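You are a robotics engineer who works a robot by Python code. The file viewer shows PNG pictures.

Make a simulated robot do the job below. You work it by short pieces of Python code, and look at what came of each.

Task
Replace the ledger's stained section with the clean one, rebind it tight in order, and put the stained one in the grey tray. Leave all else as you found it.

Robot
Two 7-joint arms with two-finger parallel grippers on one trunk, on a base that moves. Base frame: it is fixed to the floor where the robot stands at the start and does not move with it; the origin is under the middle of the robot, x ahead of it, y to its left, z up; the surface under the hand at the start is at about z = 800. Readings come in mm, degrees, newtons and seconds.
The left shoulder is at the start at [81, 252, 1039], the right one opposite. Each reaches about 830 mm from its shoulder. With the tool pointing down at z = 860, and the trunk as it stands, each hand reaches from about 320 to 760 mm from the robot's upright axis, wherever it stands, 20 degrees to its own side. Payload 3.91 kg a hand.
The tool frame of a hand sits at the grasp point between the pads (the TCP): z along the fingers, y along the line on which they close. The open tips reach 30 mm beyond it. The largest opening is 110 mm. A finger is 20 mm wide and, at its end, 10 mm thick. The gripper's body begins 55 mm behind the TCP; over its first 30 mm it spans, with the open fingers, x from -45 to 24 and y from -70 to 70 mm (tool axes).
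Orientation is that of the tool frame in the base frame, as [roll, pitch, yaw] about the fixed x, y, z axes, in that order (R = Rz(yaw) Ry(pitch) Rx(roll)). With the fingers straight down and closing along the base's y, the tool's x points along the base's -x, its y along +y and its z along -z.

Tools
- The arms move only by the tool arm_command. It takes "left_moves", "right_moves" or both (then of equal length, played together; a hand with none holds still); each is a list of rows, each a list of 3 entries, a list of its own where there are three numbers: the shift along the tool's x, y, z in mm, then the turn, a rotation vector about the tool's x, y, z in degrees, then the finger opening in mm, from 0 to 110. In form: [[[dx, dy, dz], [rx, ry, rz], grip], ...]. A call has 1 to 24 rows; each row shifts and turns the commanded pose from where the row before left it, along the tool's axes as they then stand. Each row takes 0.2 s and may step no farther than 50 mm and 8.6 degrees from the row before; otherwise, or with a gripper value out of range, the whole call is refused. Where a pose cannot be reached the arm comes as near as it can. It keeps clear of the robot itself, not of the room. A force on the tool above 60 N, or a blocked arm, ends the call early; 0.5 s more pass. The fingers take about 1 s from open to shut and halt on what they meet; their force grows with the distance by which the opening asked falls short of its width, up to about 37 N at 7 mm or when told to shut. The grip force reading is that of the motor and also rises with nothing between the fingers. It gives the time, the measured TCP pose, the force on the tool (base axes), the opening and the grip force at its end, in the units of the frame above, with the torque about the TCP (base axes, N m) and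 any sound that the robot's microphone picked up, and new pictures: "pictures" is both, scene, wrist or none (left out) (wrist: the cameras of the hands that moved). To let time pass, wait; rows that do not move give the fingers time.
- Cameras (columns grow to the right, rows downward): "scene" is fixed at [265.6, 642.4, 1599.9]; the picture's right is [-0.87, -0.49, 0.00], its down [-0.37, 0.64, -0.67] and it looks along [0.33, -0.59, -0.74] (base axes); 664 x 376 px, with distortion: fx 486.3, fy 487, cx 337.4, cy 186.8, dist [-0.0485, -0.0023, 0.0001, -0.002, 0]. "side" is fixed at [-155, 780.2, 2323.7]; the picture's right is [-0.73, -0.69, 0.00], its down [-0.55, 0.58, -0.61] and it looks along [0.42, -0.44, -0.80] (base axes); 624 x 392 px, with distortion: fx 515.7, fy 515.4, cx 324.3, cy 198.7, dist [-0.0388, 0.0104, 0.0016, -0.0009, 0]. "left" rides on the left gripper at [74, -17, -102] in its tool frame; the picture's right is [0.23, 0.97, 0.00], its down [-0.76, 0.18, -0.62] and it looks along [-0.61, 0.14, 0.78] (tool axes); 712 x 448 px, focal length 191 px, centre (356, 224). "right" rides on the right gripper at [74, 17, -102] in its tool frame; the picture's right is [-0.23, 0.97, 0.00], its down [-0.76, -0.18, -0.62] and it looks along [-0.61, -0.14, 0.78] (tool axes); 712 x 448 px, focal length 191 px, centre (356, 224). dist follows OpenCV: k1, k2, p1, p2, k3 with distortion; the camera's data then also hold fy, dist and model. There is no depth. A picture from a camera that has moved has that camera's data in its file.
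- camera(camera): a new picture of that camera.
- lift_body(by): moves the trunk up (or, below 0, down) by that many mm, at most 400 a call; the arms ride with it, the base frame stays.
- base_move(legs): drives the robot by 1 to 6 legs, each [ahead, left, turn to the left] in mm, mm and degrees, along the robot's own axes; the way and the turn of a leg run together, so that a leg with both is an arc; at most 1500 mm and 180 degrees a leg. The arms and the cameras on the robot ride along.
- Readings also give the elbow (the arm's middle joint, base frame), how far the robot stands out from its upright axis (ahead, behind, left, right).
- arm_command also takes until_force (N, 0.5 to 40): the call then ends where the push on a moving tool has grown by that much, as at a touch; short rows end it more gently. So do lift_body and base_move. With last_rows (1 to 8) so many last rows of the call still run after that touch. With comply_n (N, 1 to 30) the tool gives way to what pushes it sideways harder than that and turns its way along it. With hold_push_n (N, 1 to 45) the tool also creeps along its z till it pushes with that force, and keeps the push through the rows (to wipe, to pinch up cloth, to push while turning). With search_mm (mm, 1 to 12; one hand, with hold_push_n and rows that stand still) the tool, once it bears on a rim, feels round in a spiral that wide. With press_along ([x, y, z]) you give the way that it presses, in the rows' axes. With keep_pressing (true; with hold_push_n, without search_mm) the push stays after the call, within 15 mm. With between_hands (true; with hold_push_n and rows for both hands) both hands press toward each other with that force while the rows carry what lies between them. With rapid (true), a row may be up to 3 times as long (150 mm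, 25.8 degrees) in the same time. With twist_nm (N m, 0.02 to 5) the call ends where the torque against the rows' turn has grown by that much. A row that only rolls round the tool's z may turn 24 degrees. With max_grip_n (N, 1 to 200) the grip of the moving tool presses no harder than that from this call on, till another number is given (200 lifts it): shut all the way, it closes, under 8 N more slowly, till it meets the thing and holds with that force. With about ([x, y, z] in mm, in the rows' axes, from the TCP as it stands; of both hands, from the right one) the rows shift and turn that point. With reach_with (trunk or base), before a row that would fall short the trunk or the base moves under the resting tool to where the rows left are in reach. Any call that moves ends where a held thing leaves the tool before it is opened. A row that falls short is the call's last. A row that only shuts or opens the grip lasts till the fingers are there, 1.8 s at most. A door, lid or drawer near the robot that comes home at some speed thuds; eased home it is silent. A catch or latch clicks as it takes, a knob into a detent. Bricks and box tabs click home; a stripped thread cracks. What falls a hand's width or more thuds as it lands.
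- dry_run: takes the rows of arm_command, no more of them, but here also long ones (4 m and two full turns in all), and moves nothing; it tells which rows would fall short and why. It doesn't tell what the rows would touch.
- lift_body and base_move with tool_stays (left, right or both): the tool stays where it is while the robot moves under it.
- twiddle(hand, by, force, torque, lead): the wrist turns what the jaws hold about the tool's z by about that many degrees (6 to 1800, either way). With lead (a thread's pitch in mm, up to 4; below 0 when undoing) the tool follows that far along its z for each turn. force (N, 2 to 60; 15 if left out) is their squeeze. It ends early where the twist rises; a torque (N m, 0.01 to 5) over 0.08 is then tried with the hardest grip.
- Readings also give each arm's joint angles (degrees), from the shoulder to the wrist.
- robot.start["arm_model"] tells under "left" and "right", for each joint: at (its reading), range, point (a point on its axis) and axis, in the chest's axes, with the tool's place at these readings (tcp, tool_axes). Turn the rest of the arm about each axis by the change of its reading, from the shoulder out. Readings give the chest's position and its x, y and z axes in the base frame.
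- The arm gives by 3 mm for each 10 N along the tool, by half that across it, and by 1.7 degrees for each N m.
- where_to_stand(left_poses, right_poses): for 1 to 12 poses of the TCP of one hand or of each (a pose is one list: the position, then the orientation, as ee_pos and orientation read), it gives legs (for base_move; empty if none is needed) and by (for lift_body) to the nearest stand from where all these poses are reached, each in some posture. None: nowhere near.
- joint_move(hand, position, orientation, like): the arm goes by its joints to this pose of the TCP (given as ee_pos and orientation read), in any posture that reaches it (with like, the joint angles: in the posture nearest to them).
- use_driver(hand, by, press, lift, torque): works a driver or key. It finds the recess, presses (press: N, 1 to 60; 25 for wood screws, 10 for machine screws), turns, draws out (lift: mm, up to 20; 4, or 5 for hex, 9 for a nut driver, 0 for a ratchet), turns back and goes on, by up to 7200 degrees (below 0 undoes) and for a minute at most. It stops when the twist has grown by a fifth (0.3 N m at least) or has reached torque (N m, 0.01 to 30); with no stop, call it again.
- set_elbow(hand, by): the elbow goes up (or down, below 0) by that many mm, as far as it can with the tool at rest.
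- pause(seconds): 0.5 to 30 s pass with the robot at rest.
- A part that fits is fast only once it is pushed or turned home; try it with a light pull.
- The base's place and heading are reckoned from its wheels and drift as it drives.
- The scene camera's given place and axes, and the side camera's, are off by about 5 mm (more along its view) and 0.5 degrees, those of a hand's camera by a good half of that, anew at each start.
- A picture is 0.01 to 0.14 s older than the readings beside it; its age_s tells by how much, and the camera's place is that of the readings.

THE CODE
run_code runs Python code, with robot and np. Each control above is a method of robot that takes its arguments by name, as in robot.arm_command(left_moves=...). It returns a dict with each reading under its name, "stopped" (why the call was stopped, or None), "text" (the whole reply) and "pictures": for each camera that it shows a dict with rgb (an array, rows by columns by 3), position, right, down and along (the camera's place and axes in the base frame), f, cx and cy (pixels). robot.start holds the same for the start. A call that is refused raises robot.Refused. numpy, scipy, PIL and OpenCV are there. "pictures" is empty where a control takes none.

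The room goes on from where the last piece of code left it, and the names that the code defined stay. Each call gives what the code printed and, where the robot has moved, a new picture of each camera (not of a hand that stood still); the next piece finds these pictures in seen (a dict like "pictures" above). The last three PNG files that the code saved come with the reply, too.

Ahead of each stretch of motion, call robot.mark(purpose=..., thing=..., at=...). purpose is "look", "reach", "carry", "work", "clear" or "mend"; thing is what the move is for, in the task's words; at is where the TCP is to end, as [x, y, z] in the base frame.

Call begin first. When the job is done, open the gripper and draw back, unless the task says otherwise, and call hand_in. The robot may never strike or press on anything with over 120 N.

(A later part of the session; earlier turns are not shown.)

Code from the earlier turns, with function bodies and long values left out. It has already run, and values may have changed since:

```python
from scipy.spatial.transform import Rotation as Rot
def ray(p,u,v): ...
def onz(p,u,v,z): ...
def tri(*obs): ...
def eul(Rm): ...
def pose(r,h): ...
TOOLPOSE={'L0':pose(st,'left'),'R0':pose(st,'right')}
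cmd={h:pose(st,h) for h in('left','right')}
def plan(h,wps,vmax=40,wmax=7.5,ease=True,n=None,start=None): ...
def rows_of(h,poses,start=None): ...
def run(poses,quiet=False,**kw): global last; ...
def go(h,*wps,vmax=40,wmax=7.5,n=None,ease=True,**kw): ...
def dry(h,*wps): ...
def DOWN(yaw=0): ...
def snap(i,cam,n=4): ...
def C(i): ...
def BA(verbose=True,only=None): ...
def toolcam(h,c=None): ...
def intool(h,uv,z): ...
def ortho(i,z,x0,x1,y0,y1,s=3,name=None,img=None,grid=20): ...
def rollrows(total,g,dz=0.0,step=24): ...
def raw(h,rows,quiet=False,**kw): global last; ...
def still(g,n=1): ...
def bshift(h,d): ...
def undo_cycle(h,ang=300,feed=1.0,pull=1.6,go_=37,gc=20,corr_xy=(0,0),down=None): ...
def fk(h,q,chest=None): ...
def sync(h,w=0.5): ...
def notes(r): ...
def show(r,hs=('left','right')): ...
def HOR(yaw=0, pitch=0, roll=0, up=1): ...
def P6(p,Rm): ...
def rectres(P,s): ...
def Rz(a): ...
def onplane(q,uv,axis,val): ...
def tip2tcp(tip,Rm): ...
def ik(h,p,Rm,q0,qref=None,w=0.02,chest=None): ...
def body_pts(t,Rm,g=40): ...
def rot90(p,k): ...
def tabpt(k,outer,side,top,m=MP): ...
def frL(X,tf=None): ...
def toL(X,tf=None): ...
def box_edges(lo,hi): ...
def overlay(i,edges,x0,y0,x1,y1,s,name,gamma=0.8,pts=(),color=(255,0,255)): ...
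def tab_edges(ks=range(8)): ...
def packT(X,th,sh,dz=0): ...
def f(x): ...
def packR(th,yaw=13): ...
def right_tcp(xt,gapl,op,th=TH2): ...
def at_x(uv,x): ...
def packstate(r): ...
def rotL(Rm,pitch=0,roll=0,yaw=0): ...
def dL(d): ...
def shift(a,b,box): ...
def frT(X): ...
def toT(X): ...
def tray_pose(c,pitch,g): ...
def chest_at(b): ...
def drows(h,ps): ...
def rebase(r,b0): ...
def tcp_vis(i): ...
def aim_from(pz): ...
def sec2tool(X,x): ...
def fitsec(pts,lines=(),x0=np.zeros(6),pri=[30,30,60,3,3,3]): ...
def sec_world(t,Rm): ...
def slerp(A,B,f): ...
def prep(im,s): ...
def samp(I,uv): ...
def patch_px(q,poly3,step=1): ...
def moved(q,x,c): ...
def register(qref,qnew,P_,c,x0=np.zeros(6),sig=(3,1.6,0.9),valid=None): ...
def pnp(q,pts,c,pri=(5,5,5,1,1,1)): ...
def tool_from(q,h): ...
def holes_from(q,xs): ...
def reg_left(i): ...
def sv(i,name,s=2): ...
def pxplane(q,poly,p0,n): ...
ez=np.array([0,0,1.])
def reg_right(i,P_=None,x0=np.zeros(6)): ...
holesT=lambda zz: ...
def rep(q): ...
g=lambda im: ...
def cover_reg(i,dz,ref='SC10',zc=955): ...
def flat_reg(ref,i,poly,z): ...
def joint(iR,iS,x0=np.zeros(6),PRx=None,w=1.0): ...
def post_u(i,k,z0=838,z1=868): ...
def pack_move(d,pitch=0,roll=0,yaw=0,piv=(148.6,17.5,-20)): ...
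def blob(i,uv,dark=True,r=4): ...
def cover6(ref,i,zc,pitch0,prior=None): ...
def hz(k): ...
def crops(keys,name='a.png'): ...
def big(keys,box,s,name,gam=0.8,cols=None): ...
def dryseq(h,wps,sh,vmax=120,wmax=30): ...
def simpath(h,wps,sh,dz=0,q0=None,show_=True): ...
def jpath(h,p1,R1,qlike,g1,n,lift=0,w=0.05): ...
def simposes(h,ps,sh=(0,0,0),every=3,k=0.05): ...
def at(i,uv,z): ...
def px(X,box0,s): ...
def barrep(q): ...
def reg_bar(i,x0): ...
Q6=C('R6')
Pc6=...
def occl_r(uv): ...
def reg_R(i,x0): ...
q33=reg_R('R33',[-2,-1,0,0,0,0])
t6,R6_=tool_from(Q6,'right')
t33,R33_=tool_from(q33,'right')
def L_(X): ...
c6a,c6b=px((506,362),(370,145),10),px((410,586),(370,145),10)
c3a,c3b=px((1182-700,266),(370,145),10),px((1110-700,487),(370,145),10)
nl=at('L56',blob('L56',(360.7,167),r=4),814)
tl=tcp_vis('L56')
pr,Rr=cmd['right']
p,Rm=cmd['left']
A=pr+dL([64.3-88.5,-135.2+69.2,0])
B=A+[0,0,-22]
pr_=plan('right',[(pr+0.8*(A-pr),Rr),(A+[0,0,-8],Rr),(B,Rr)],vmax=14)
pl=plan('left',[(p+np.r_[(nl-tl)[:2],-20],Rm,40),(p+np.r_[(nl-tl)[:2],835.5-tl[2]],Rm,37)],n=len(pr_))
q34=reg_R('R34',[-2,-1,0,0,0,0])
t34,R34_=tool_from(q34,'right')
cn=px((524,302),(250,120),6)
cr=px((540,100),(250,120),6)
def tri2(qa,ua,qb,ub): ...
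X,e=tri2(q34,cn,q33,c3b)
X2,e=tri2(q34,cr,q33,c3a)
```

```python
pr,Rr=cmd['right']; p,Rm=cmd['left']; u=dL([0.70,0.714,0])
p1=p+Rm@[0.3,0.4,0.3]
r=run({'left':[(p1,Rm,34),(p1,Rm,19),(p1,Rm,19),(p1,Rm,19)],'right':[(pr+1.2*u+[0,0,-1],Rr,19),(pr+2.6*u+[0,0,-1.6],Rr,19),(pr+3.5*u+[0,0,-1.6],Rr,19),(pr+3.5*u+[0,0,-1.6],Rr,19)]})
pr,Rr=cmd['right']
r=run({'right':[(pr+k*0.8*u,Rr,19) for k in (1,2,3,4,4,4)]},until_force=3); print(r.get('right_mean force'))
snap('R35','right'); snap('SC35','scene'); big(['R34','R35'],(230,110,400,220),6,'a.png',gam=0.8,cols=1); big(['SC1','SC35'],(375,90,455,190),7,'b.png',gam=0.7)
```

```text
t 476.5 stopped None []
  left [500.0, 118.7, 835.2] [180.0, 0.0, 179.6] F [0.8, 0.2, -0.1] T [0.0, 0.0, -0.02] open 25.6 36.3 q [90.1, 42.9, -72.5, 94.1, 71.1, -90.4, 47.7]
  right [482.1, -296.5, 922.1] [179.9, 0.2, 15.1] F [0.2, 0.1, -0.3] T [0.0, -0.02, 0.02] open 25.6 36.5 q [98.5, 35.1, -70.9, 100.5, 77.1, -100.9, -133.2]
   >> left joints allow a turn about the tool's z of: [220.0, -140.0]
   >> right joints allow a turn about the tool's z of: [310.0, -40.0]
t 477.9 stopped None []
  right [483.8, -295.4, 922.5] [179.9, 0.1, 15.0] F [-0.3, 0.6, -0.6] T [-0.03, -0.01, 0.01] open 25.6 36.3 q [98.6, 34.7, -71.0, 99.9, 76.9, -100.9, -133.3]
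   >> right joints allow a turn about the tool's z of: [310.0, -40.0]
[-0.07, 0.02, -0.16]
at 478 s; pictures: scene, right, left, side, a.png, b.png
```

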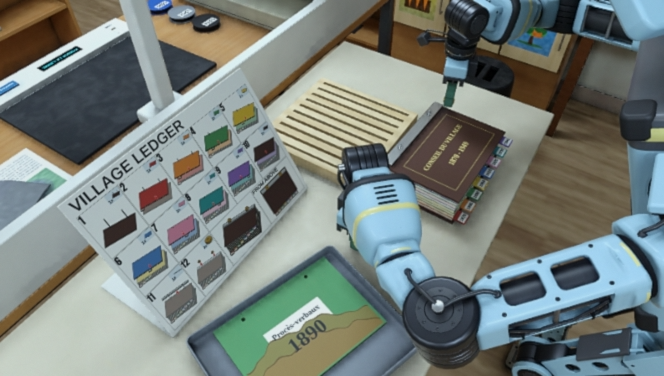

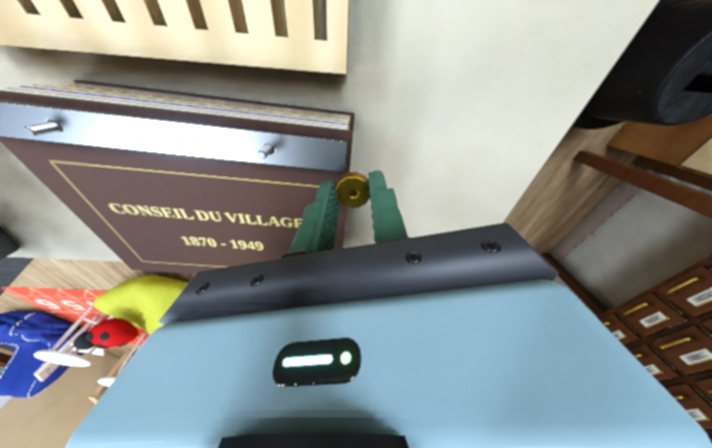

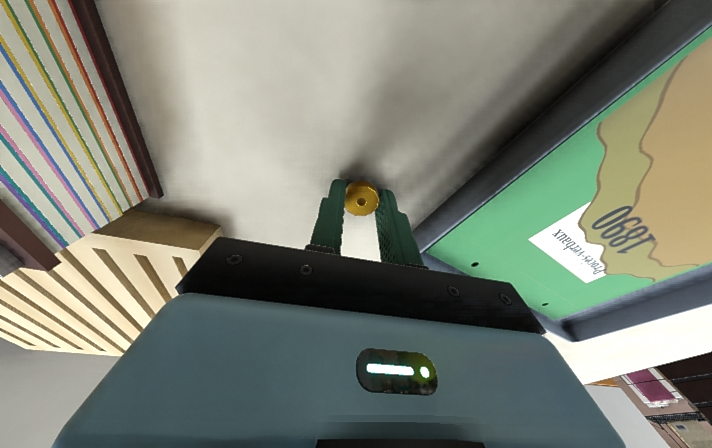

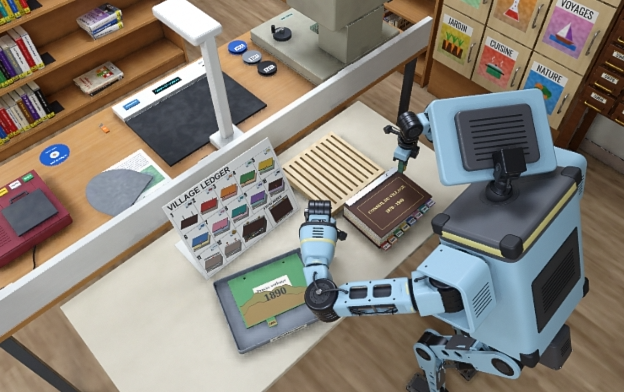

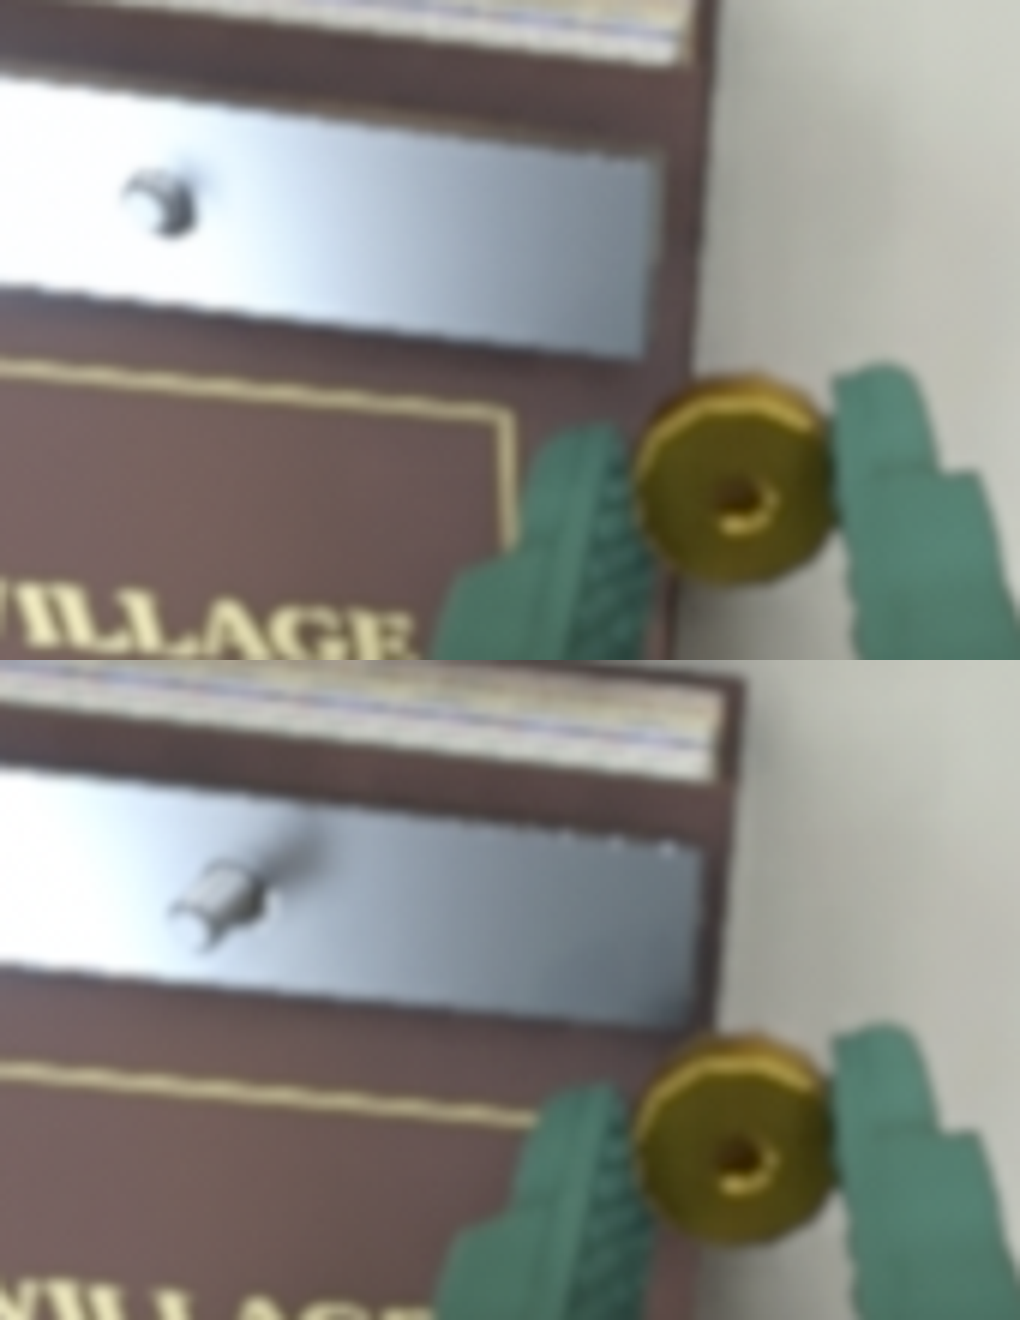

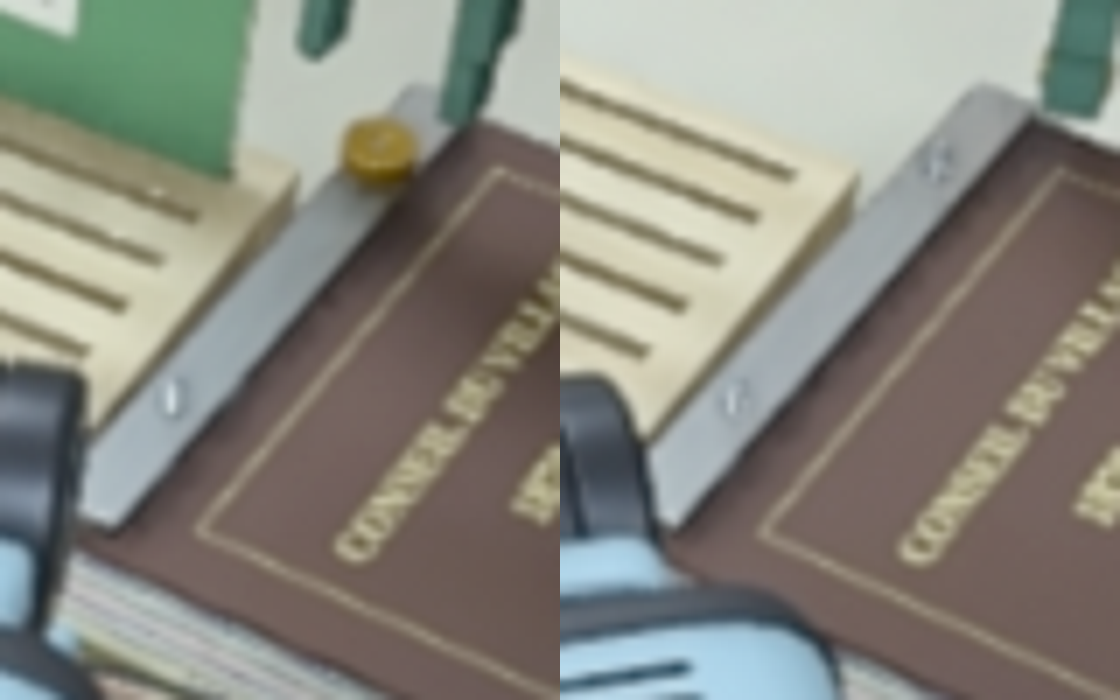

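```python
q35=reg_R('R35',[-2,-1,0,0,0,0]); t35,R35_=tool_from(q35,'right'); print(t35)
big(['R35'],(250,138,285,168),28,'a.png',gam=1.3)
for z in (893,894.5,896): print(z,L_(onz(q35,*px((193,265),(230,110),6),z)),L_(onz(q34,*px((385,475),(240,128),28),z)))
print('nut top',L_(t35+R35_@intool('right',px((326,349),(312,150),8),22)),'tool',L_(t35))
print('R6 tool',L_(t6)); t5=tool_from(reg_R('R5',[0,0,0,0,0,0]),'right'); print('R5 tool',L_(t5[0]),'nut',L_(t5[0]+t5[1]@intool('right',px((725-480,260),(312,150),6),22.5)))
print('bar right end now',L_(onz(q35,*px((702,850-660),(230,110),6),882)),L_(onz(q35,*px((686,1030-660),(230,110),6),882)))
```

```text
R35 [-0.7 -1.6 -0.2 -0.1  0.1 -0.1] 0.058 0.129
[ 481.1 -296.7  922.4]
893 [89.06, -67.6, 893.93] [88.59, -66.84, 893.93]
894.5 [89.65, -68.28, 895.43] [89.12, -67.56, 895.43]
896 [90.24, -68.95, 896.93] [89.65, -68.29, 896.93]
nut top [69.22, -130.85, 901.31] tool [67.93, -130.63, 923.31]
R6 tool [86.66, -67.99, 925.77]
R5 [-1.2  1.5  0.3  0.1  0.1 -0.1] 0.035 0.134
R5 tool [86.5, -67.8, 918.43] nut [87.77, -67.83, 895.93]
bar right end now [99.74, -123.81, 882.93] [77.33, -123.32, 882.93]
at 478 s; pictures: a.png
```

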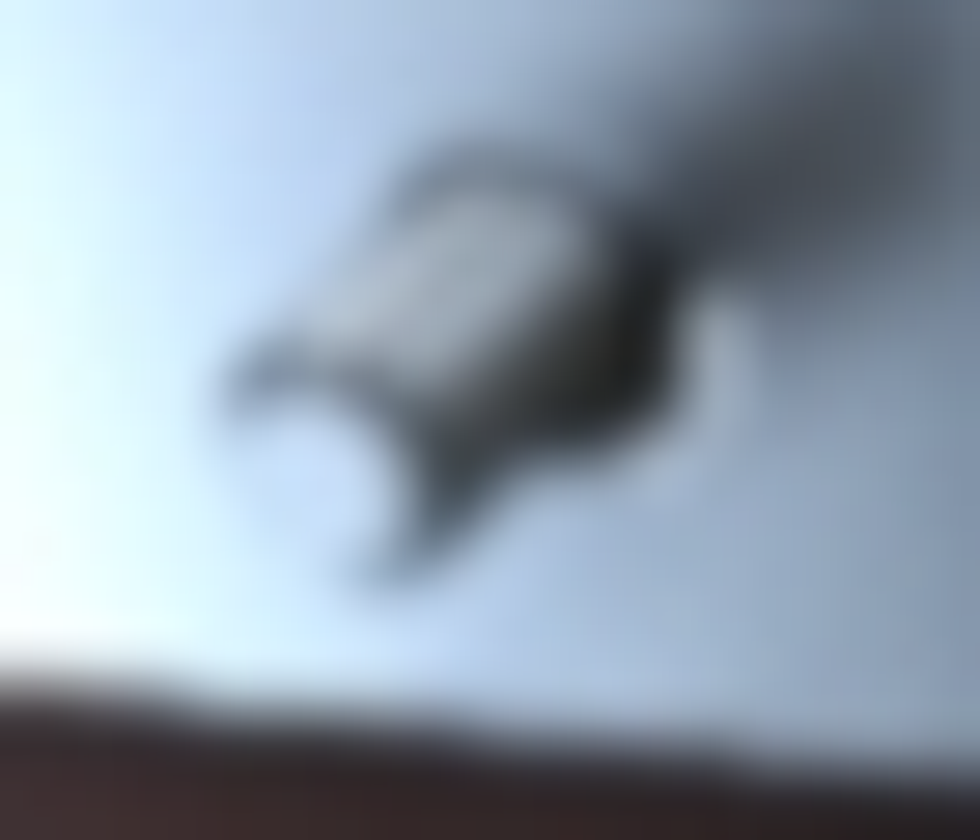

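```python
for z in (893,894.5): print(z,L_(onz(q35,*px((312,500),(250,138),28),z)))
robot.mark(purpose='carry',thing='right nut onto the right post',at=[508,-235,926])
pr,Rr=cmd['right']; p,Rm=cmd['left']
A=pr+dL([19.6,62.5,0])
pr_=plan('right',[(pr+dL([2,6,16]),Rr),(A+dL([-1,-4,18]),Rr),(A+[0,0,12],Rr)],vmax=13)
pl=plan('left',[(p+[0,0,50],DOWN(8)),(p+[3,-25,112],DOWN(45))],n=len(pr_))
r=run({'left':pl+[pl[-1]],'right':pr_+[pr_[-1]]})
snap('R36','right'); snap('L58','left')
NUTR=intool('right',px((326,349),(312,150),8),22)
q=reg_R('R36',[-1,-1,0,0,0,0]); t,Rt=tool_from(q,'right'); print('nut top',L_(t+Rt@NUTR),'tool',L_(t),eul(Rt))
big(['R36','R6'],(312,150,392,230),8,'a.png')
```

```text
893 [87.82, -66.67, 893.93]
894.5 [88.43, -67.36, 895.43]
t 480.1 stopped None []
  left [503.1, 95.1, 948.1] [-180.0, -0.1, -135.2] F [-0.5, -0.1, 0.0] T [-0.02, 0.02, -0.03] open 25.6 36.1 q [99.7, 40.4, -67.3, 97.1, 78.7, -103.0, 97.5]
  right [507.5, -232.9, 935.4] [179.9, 0.1, 15.0] F [0.0, 0.1, -0.5] T [0.0, 0.04, 0.02] open 25.6 36.2 q [102.2, 23.7, -72.8, 89.7, 76.8, -101.2, -132.1]
   >> left joints allow a turn about the tool's z of: [270.0, -70.0]
   >> right joints allow a turn about the tool's z of: [310.0, -40.0]
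R36 [-1.8 -3.3  0.2 -0.  -0.1 -0.3] 0.031 0.138
nut top [88.23, -67.46, 912.8] tool [86.9, -67.3, 934.8] [180.    0.2  14.7]
at 480 s; pictures: scene, right, left, side, a.png
```

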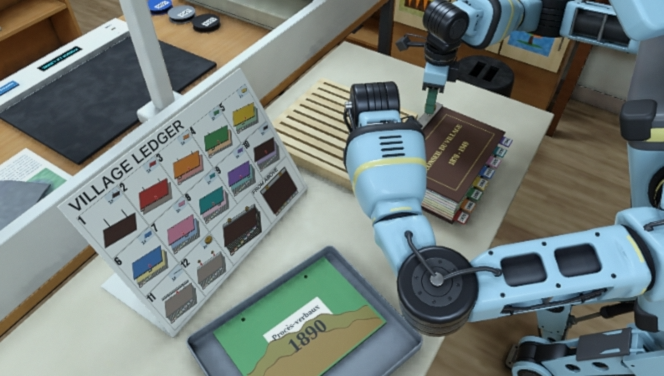

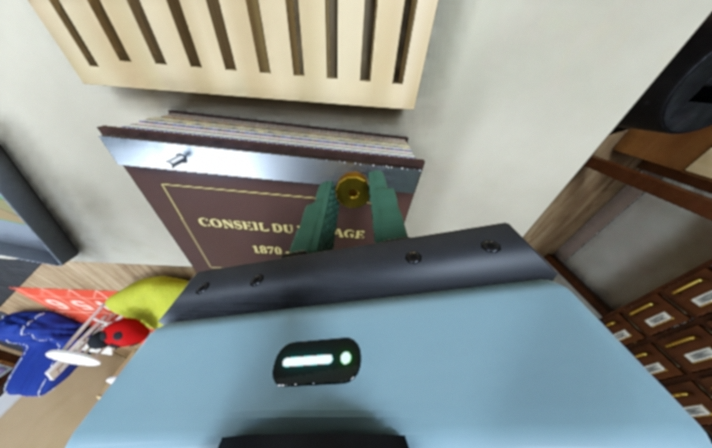

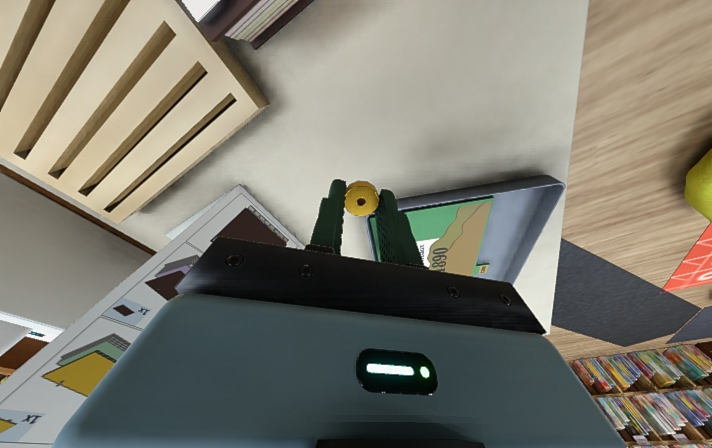

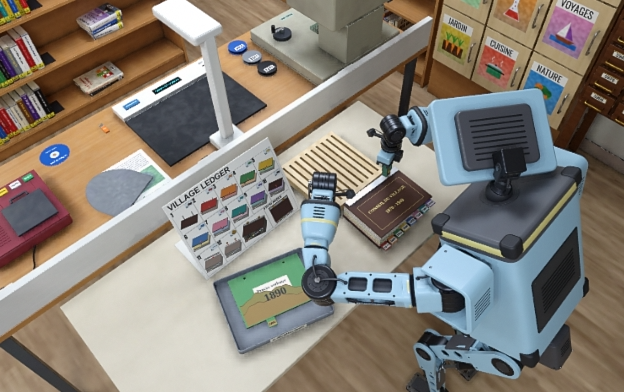

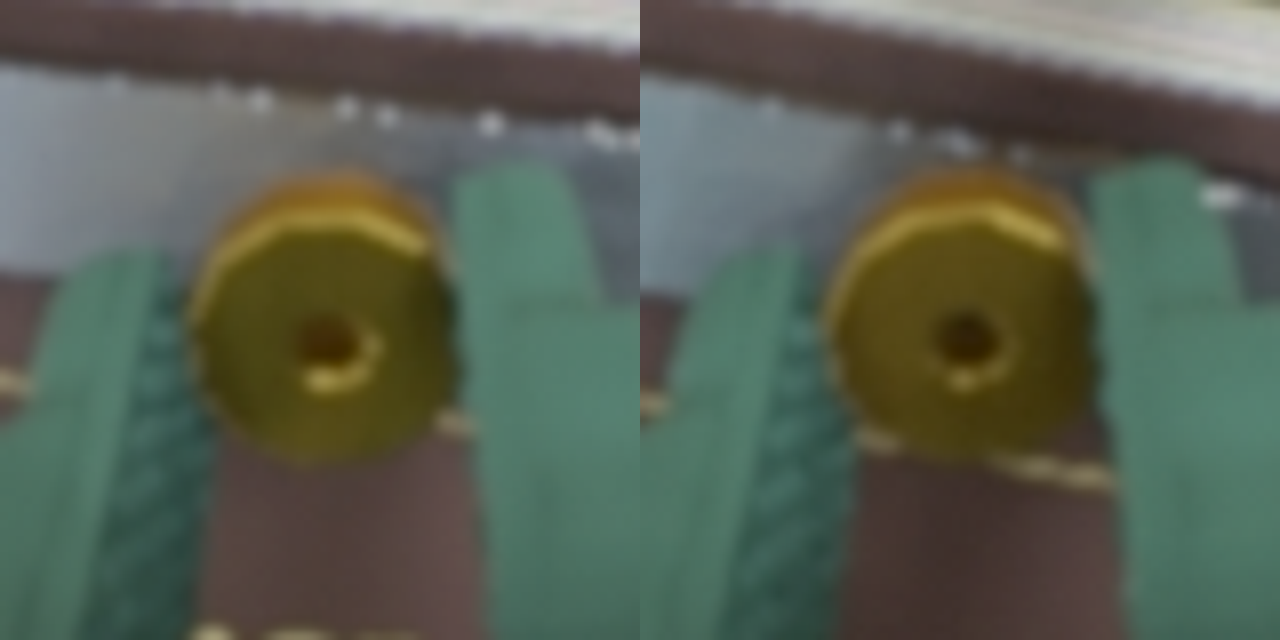

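```python
pr,Rr=cmd['right']; A=pr+dL([0.35,-0.4,-1.5])
ps=plan('right',[(A,Rr),(A+[0,0,-11.5],Rr)],vmax=1.5)
r=run({'right':ps+[ps[-1]]},until_force=3)
snap('R37','right'); q=reg_R('R37',[-1,-1,0,0,0,0]); t,Rt=tool_from(q,'right'); print('nut top',L_(t+Rt@NUTR),'tool',L_(t),eul(Rt))
big(['R37','R6'],(312,150,392,230),8,'a.png')
```

```text
t 482.6 stopped stopped in row 10 (right hand): the force on the tool changed by as much as was asked; the commanded pose now lies on the row's line, as far along as the tool got []
  right [508.5, -233.6, 925.0] [179.9, 0.1, 15.0] F [0.0, 0.1, 0.1] T [-0.04, -0.01, -0.02] open 25.6 36.3 q [101.3, 23.7, -73.3, 89.4, 75.9, -100.3, -132.4]
   >> right joints allow a turn about the tool's z of: [310.0, -40.0]
   >> stopped in row 10 (right hand): the force on the tool changed by as much as was asked; the commanded pose now lies on the row's line, as far along as the tool got
R37 [-2.4 -2.   0.2  0.2  0.1 -0.1] 0.031 0.139
nut top [89.16, -68.05, 901.96] tool [87.87, -67.89, 923.97] [-180.     0.2   14.7]
at 483 s; pictures: scene, right, side, a.png
```

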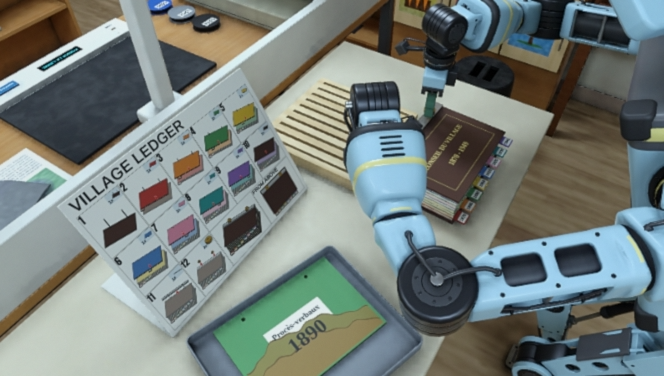

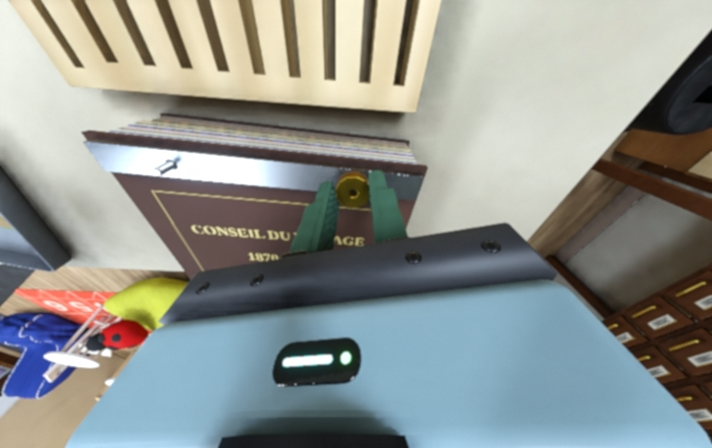

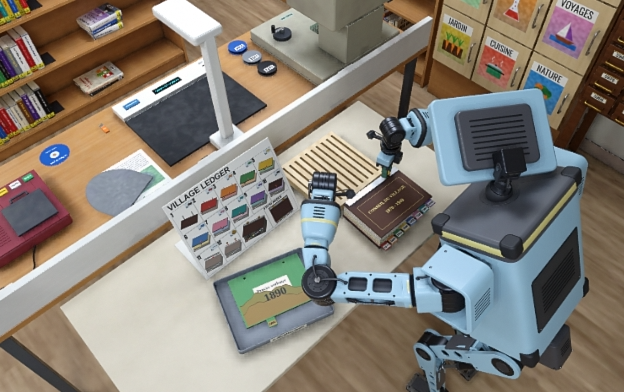

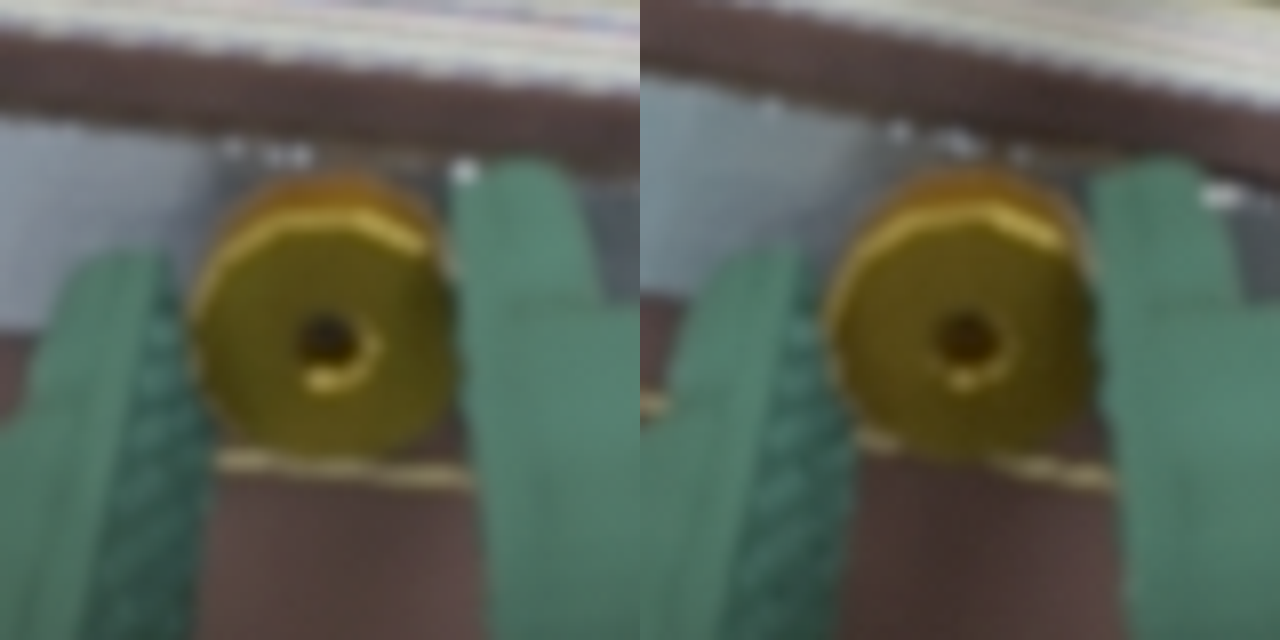

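```python
robot.mark(purpose='work',thing='right nut: screw down',at=[508.5,-233.6,920])
def prn(r,h): print(r['t'],r['stopped'],r[h+'_ee_pos'],round((r[h+'_orientation'][2]+360)%360-180,1),'F',r[h+'_wrist_force'],'mean',r.get(h+'_mean force'),'T',r[h+'_torque'],r[h+'_opening'],r[h+'_grip_force'],r[h+'_joint angles'][5:],[l for l in r['text'].split('\n') if 'sound' in l or 'heard' in l or 'short' in l])
r=raw('right',[[[0,0,1.3],[0,0,0],19]]+rollrows(300,19,1.0,step=20)+still(19,2),quiet=True,twist_nm=0.08); prn(r,'right')
snap('R38','right'); big(['R37','R38'],(312,150,392,230),8,'a.png')
```

```text
486.6 None [507.4, -232.1, 922.9] -105.3 F [3.7, -1.0, 4.8] mean [3.02, 0.06, 4.81] T [0.02, -0.12, 0.01] 25.6 36.1 [-104.6, 166.5] []
at 487 s; pictures: scene, right, side, a.png
```

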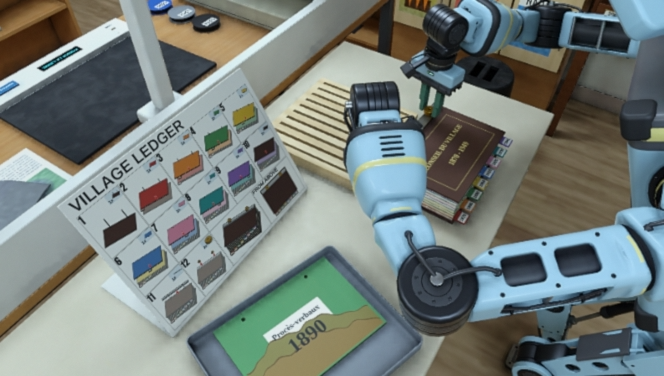

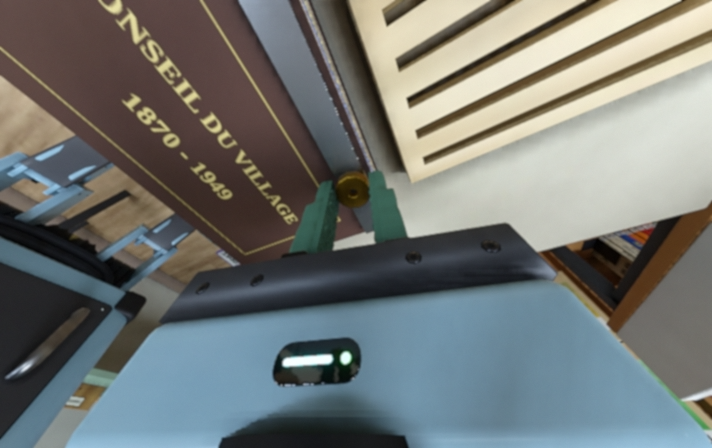

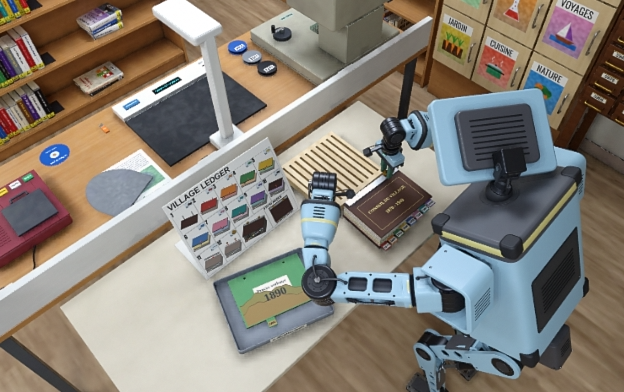

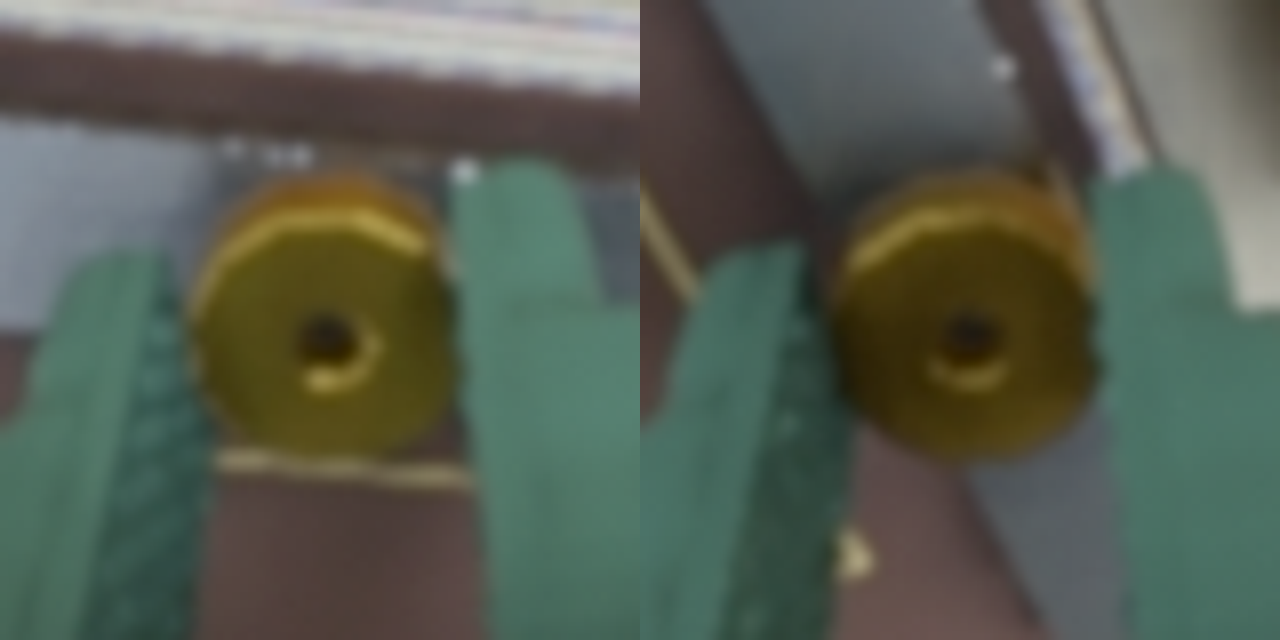

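```python
def do_cycle(h,ang=330,back=None,feed=None,lift=0.0,xy=(0,0),tw=0.07,step=22,go_=37,gc=19,tail=2):
    back=ang if back is None else back; feed=ang/360*1.1 if feed is None else feed
    rows=[[bshift(h,[xy[0],xy[1],lift]),[0,0,0],go_]]+still(go_)*(1 if lift or any(xy) else 0)+rollrows(-back,go_,0)
    r=raw(h,rows,quiet=True)
    if r['stopped'] or np.degrees(Rot.from_matrix(pose(r,h)[1].T@cmd[h][1]).magnitude())>3: prn(r,h); return r
    rr=rollrows(ang,gc,feed,step=step); rows=still(gc)+rr+still(gc,min(tail,23-len(rr)))
    r=raw(h,rows,quiet=True,twist_nm=tw); prn(r,h); return r
r=do_cycle('right',lift=1.2,xy=(0.35,0))
for k in range(2):
    if r['stopped']: break
    F=np.array(r['right_mean force']); r=do_cycle('right',lift=F[2]*0.3,xy=tuple(F[:2]*0.08))
snap('R39','right'); big(['R38','R39','R4'],(312,150,392,230),6,'a.png')
```

```text
494.5 None [508.7, -234.6, 922.4] -105.2 F [-2.4, -2.0, 2.7] mean [-1.81, -1.76, 2.35] T [0.01, -0.01, -0.03] 24.6 22.3 [-104.1, 166.2] []
503.1 None [508.6, -233.6, 920.4] -105.2 F [0.1, -0.4, 2.8] mean [0.57, -0.15, 2.65] T [-0.02, -0.01, 0.01] 25.8 36.3 [-104.0, 166.2] []
511.3 None [508.7, -234.0, 920.2] -105.0 F [-0.3, -0.6, 2.7] mean [-0.36, 0.03, 2.59] T [0.0, 0.02, 0.01] 25.2 36.3 [-104.2, 166.0] []
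at 511 s; pictures: scene, side, a.png
```

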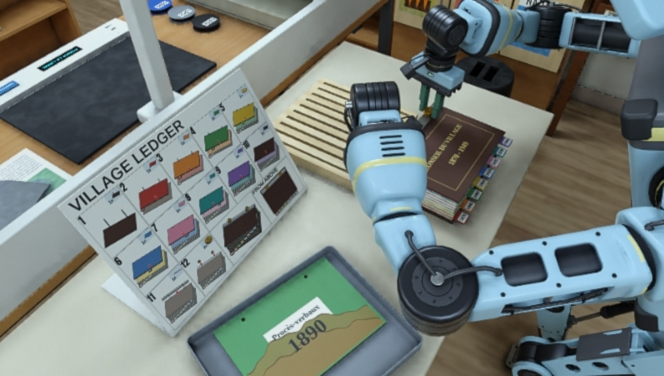

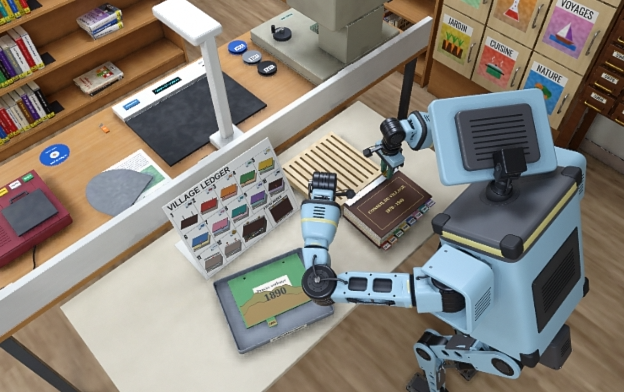

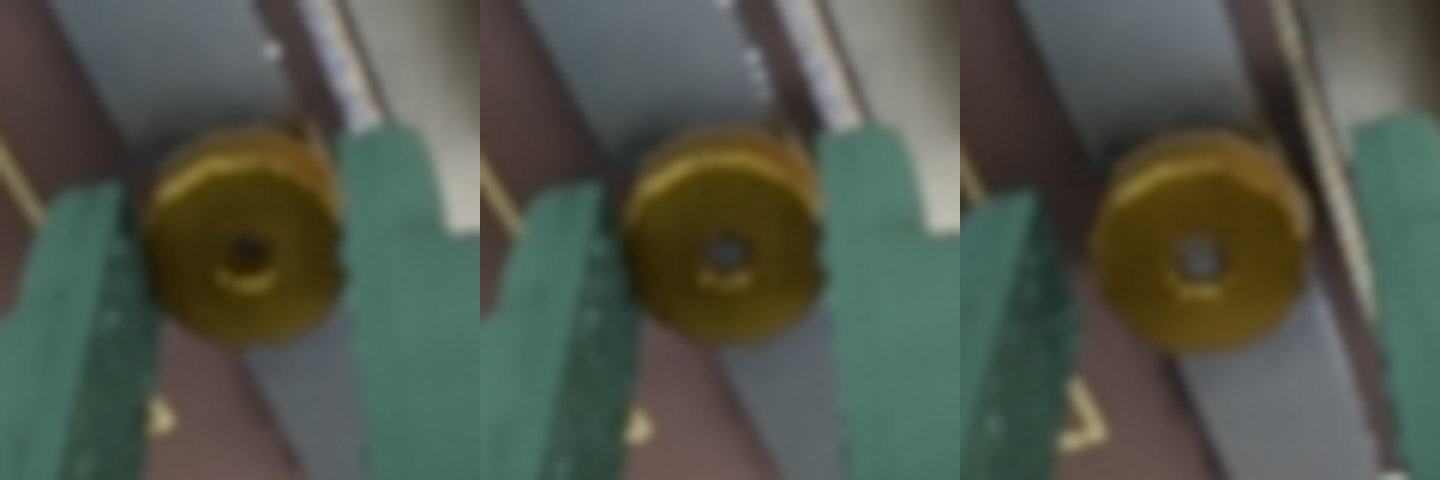

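```python
Q4=C('R4')
Pc4=np.r_[pxplane(Q4,[(60,10),(215,3),(318,178),(296,238),(232,256),(170,190)],(0,0,875),ez)]
Pc4=Pc4[::2]
def reg_R4(i,x0):
    q=C(i); c=TOOLPOSE[i][0]; x,e,a=register(Q4,q,Pc4,c,x0=x0,sig=(4,2,1),valid=lambda uv:(uv[:,0]<318-(uv[:,1]-185)*0.42)&(uv[:,1]<252)); qq=moved(q,x,c); t,Rt=tool_from(qq,'right'); print(i,x,round(e,3),round(a,3),'tool',L_(t)); return qq
print('R4 tool',L_(tool_from(Q4,'right')[0]))
for i in ['R38','R39']: reg_R4(i,[-2,-2,0,0,0,0])
big(['R38','R39','R4'],(337,178,367,208),16,'a.png',gam=0.55)
snap('SC39','scene'); snap('L59','left'); big(['SC1','SC39'],(410,85,450,130),16,'b.png',gam=0.7)
```

```text
R4 tool [87.46, -71.78, 917.42]
R38 [-1.7 -4.1 -0.5  0.1 -0.1  0.1] 0.021 0.125 tool [87.46, -71.94, 922.48]
R39 [-1.4 -5.2  0.4 -0.   0.1  0. ] 0.021 0.125 tool [87.47, -72.26, 919.62]
at 511 s; pictures: a.png, b.png
```

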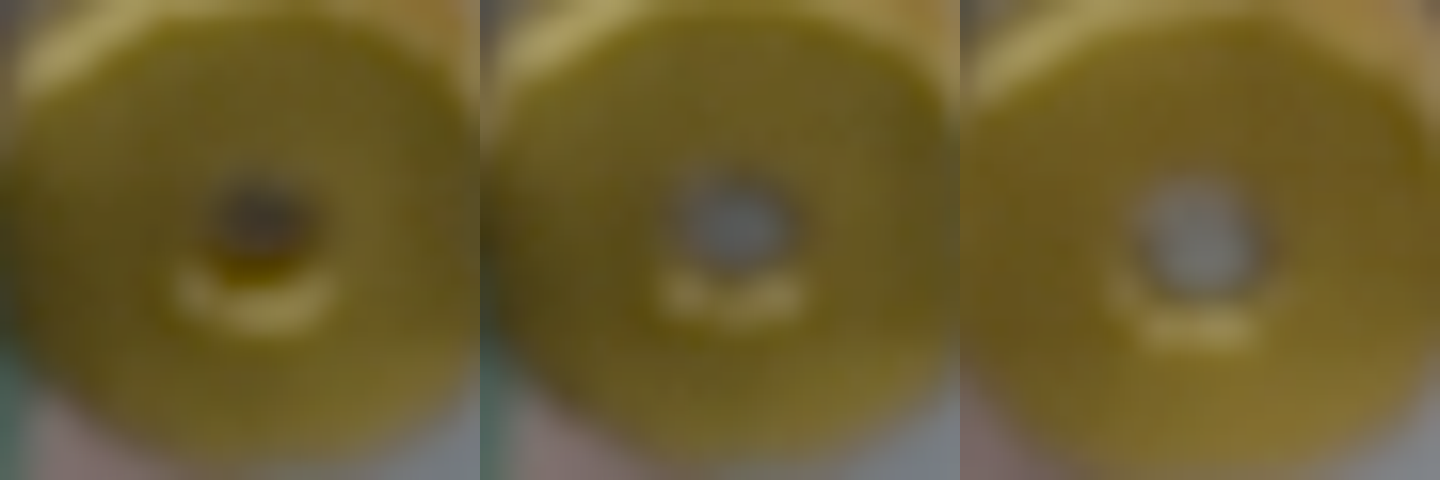

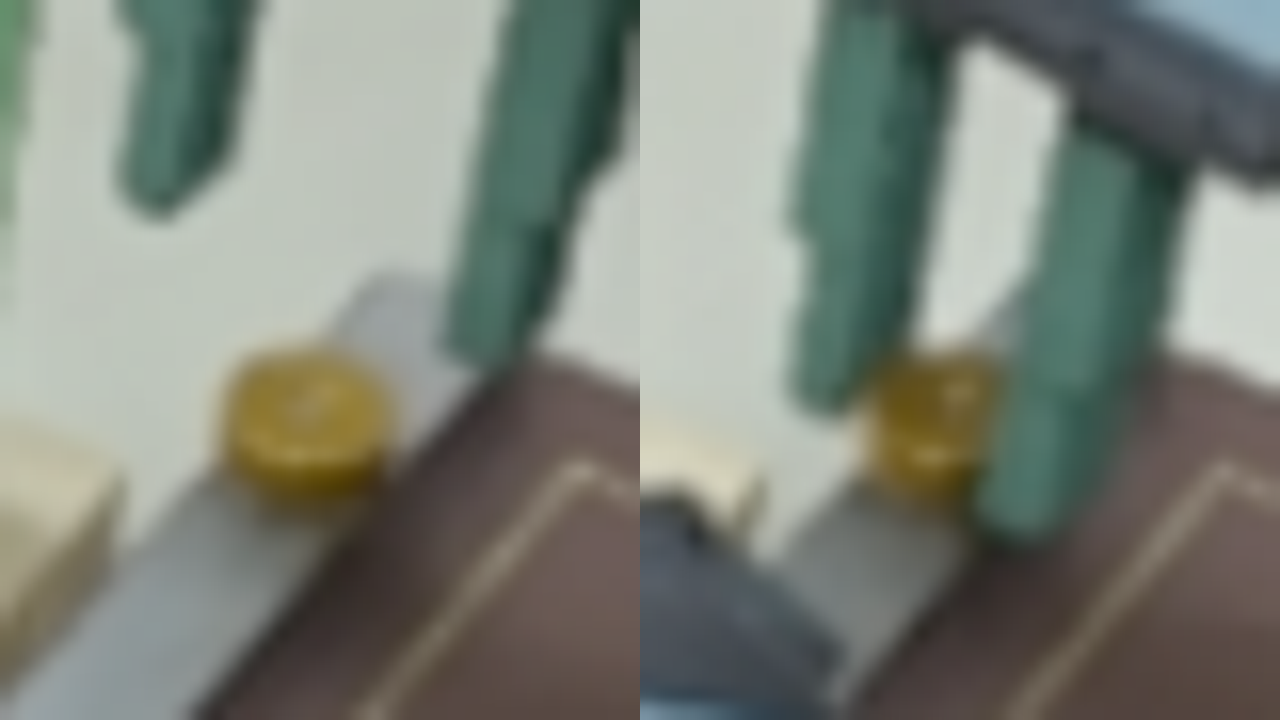

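```python
r=do_cycle('right',ang=330,lift=0.6,feed=0.9,tw=0.06,step=18,tail=2)
snap('R40','right'); reg_R4('R40',[-2,-4,0,0,0,0]); big(['R39','R40','R4'],(337,178,367,208),16,'a.png',gam=0.55)
```

```text
517.8 stopped in row 5 (right hand): the torque grew by the amount asked; the commanded pose is now the measured one [507.7, -234.6, 919.3] -176.6 F [-0.8, 0.9, 0.3] mean None T [0.02, 0.02, -0.04] 24.4 21.8 [-92.5, -119.6] []
R40 [ 6.1 -5.4 16.1 -2.7 -1.   1.4] 0.124 0.125 tool [96.52, -72.57, 936.42]
at 518 s; pictures: scene, right, side, a.png
```

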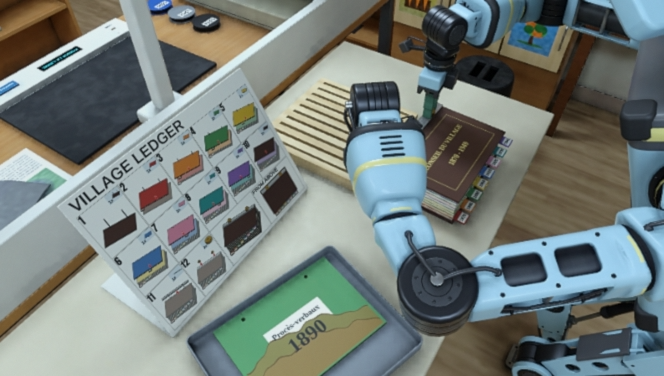

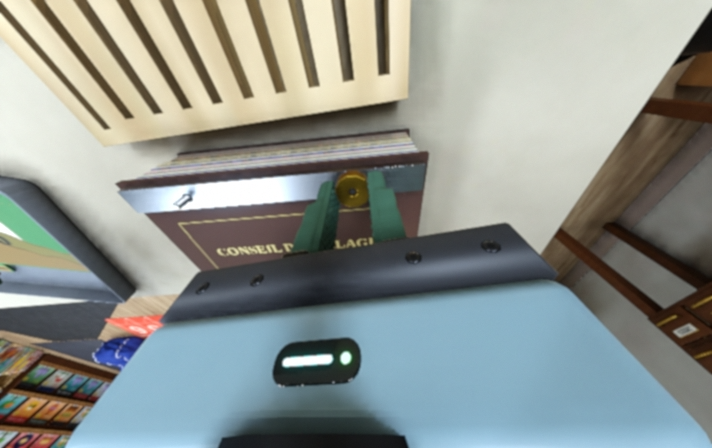

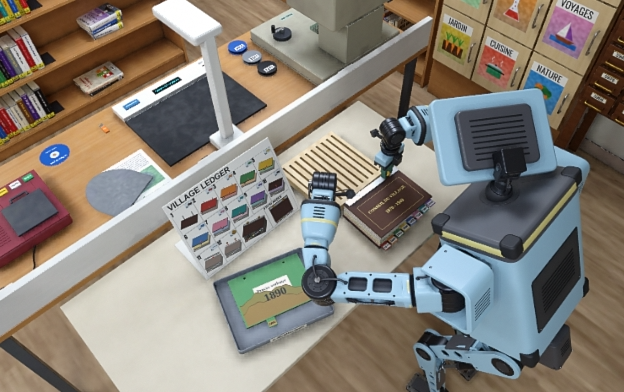

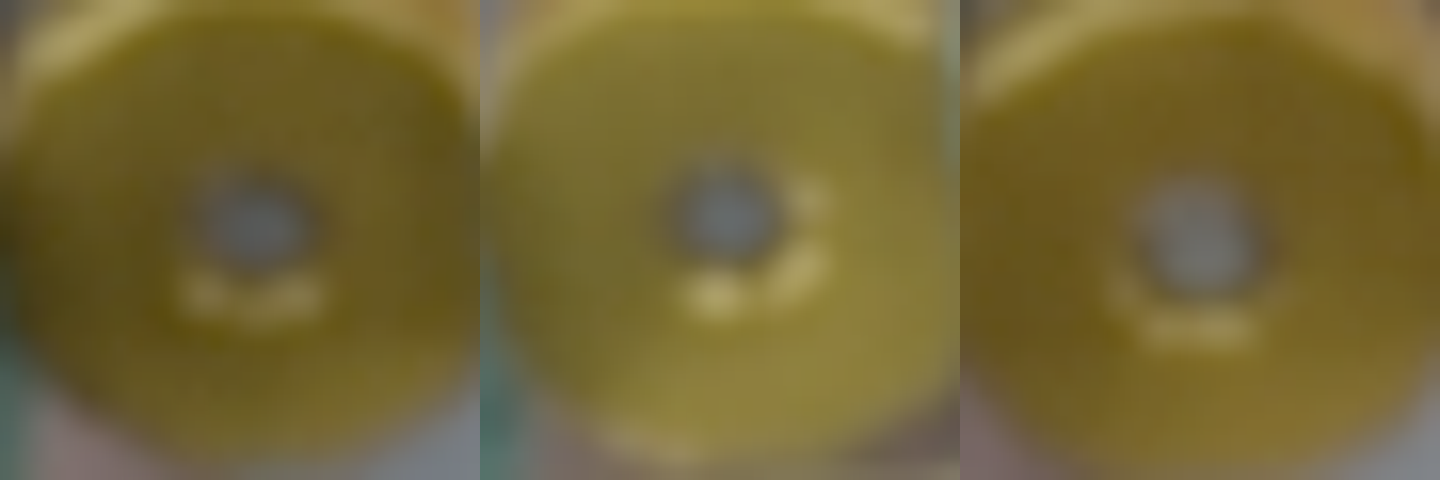

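```python
def yaw_of(r,h): return (r[h+'_orientation'][2]+360)%360-180
r=raw('right',still(15)+rollrows(288,15,0.8,step=15)+still(15,2),quiet=True,twist_nm=0.08); prn(r,'right')
snap('R41','right'); big(['R39','R41','R4'],(337,178,367,208),16,'a.png',gam=0.55)
if not r['stopped']: reg_R4('R41',[-2,-4,0,0,0,0])
```

```text
519.2 stopped in row 4 (right hand): the torque grew by the amount asked; the commanded pose is now the measured one [507.7, -234.5, 919.3] 160.4 F [-0.5, 0.1, -0.4] mean None T [0.01, 0.03, -0.08] 24.2 36.3 [-93.4, -96.7] []
at 519 s; pictures: scene, right, side, a.png
```

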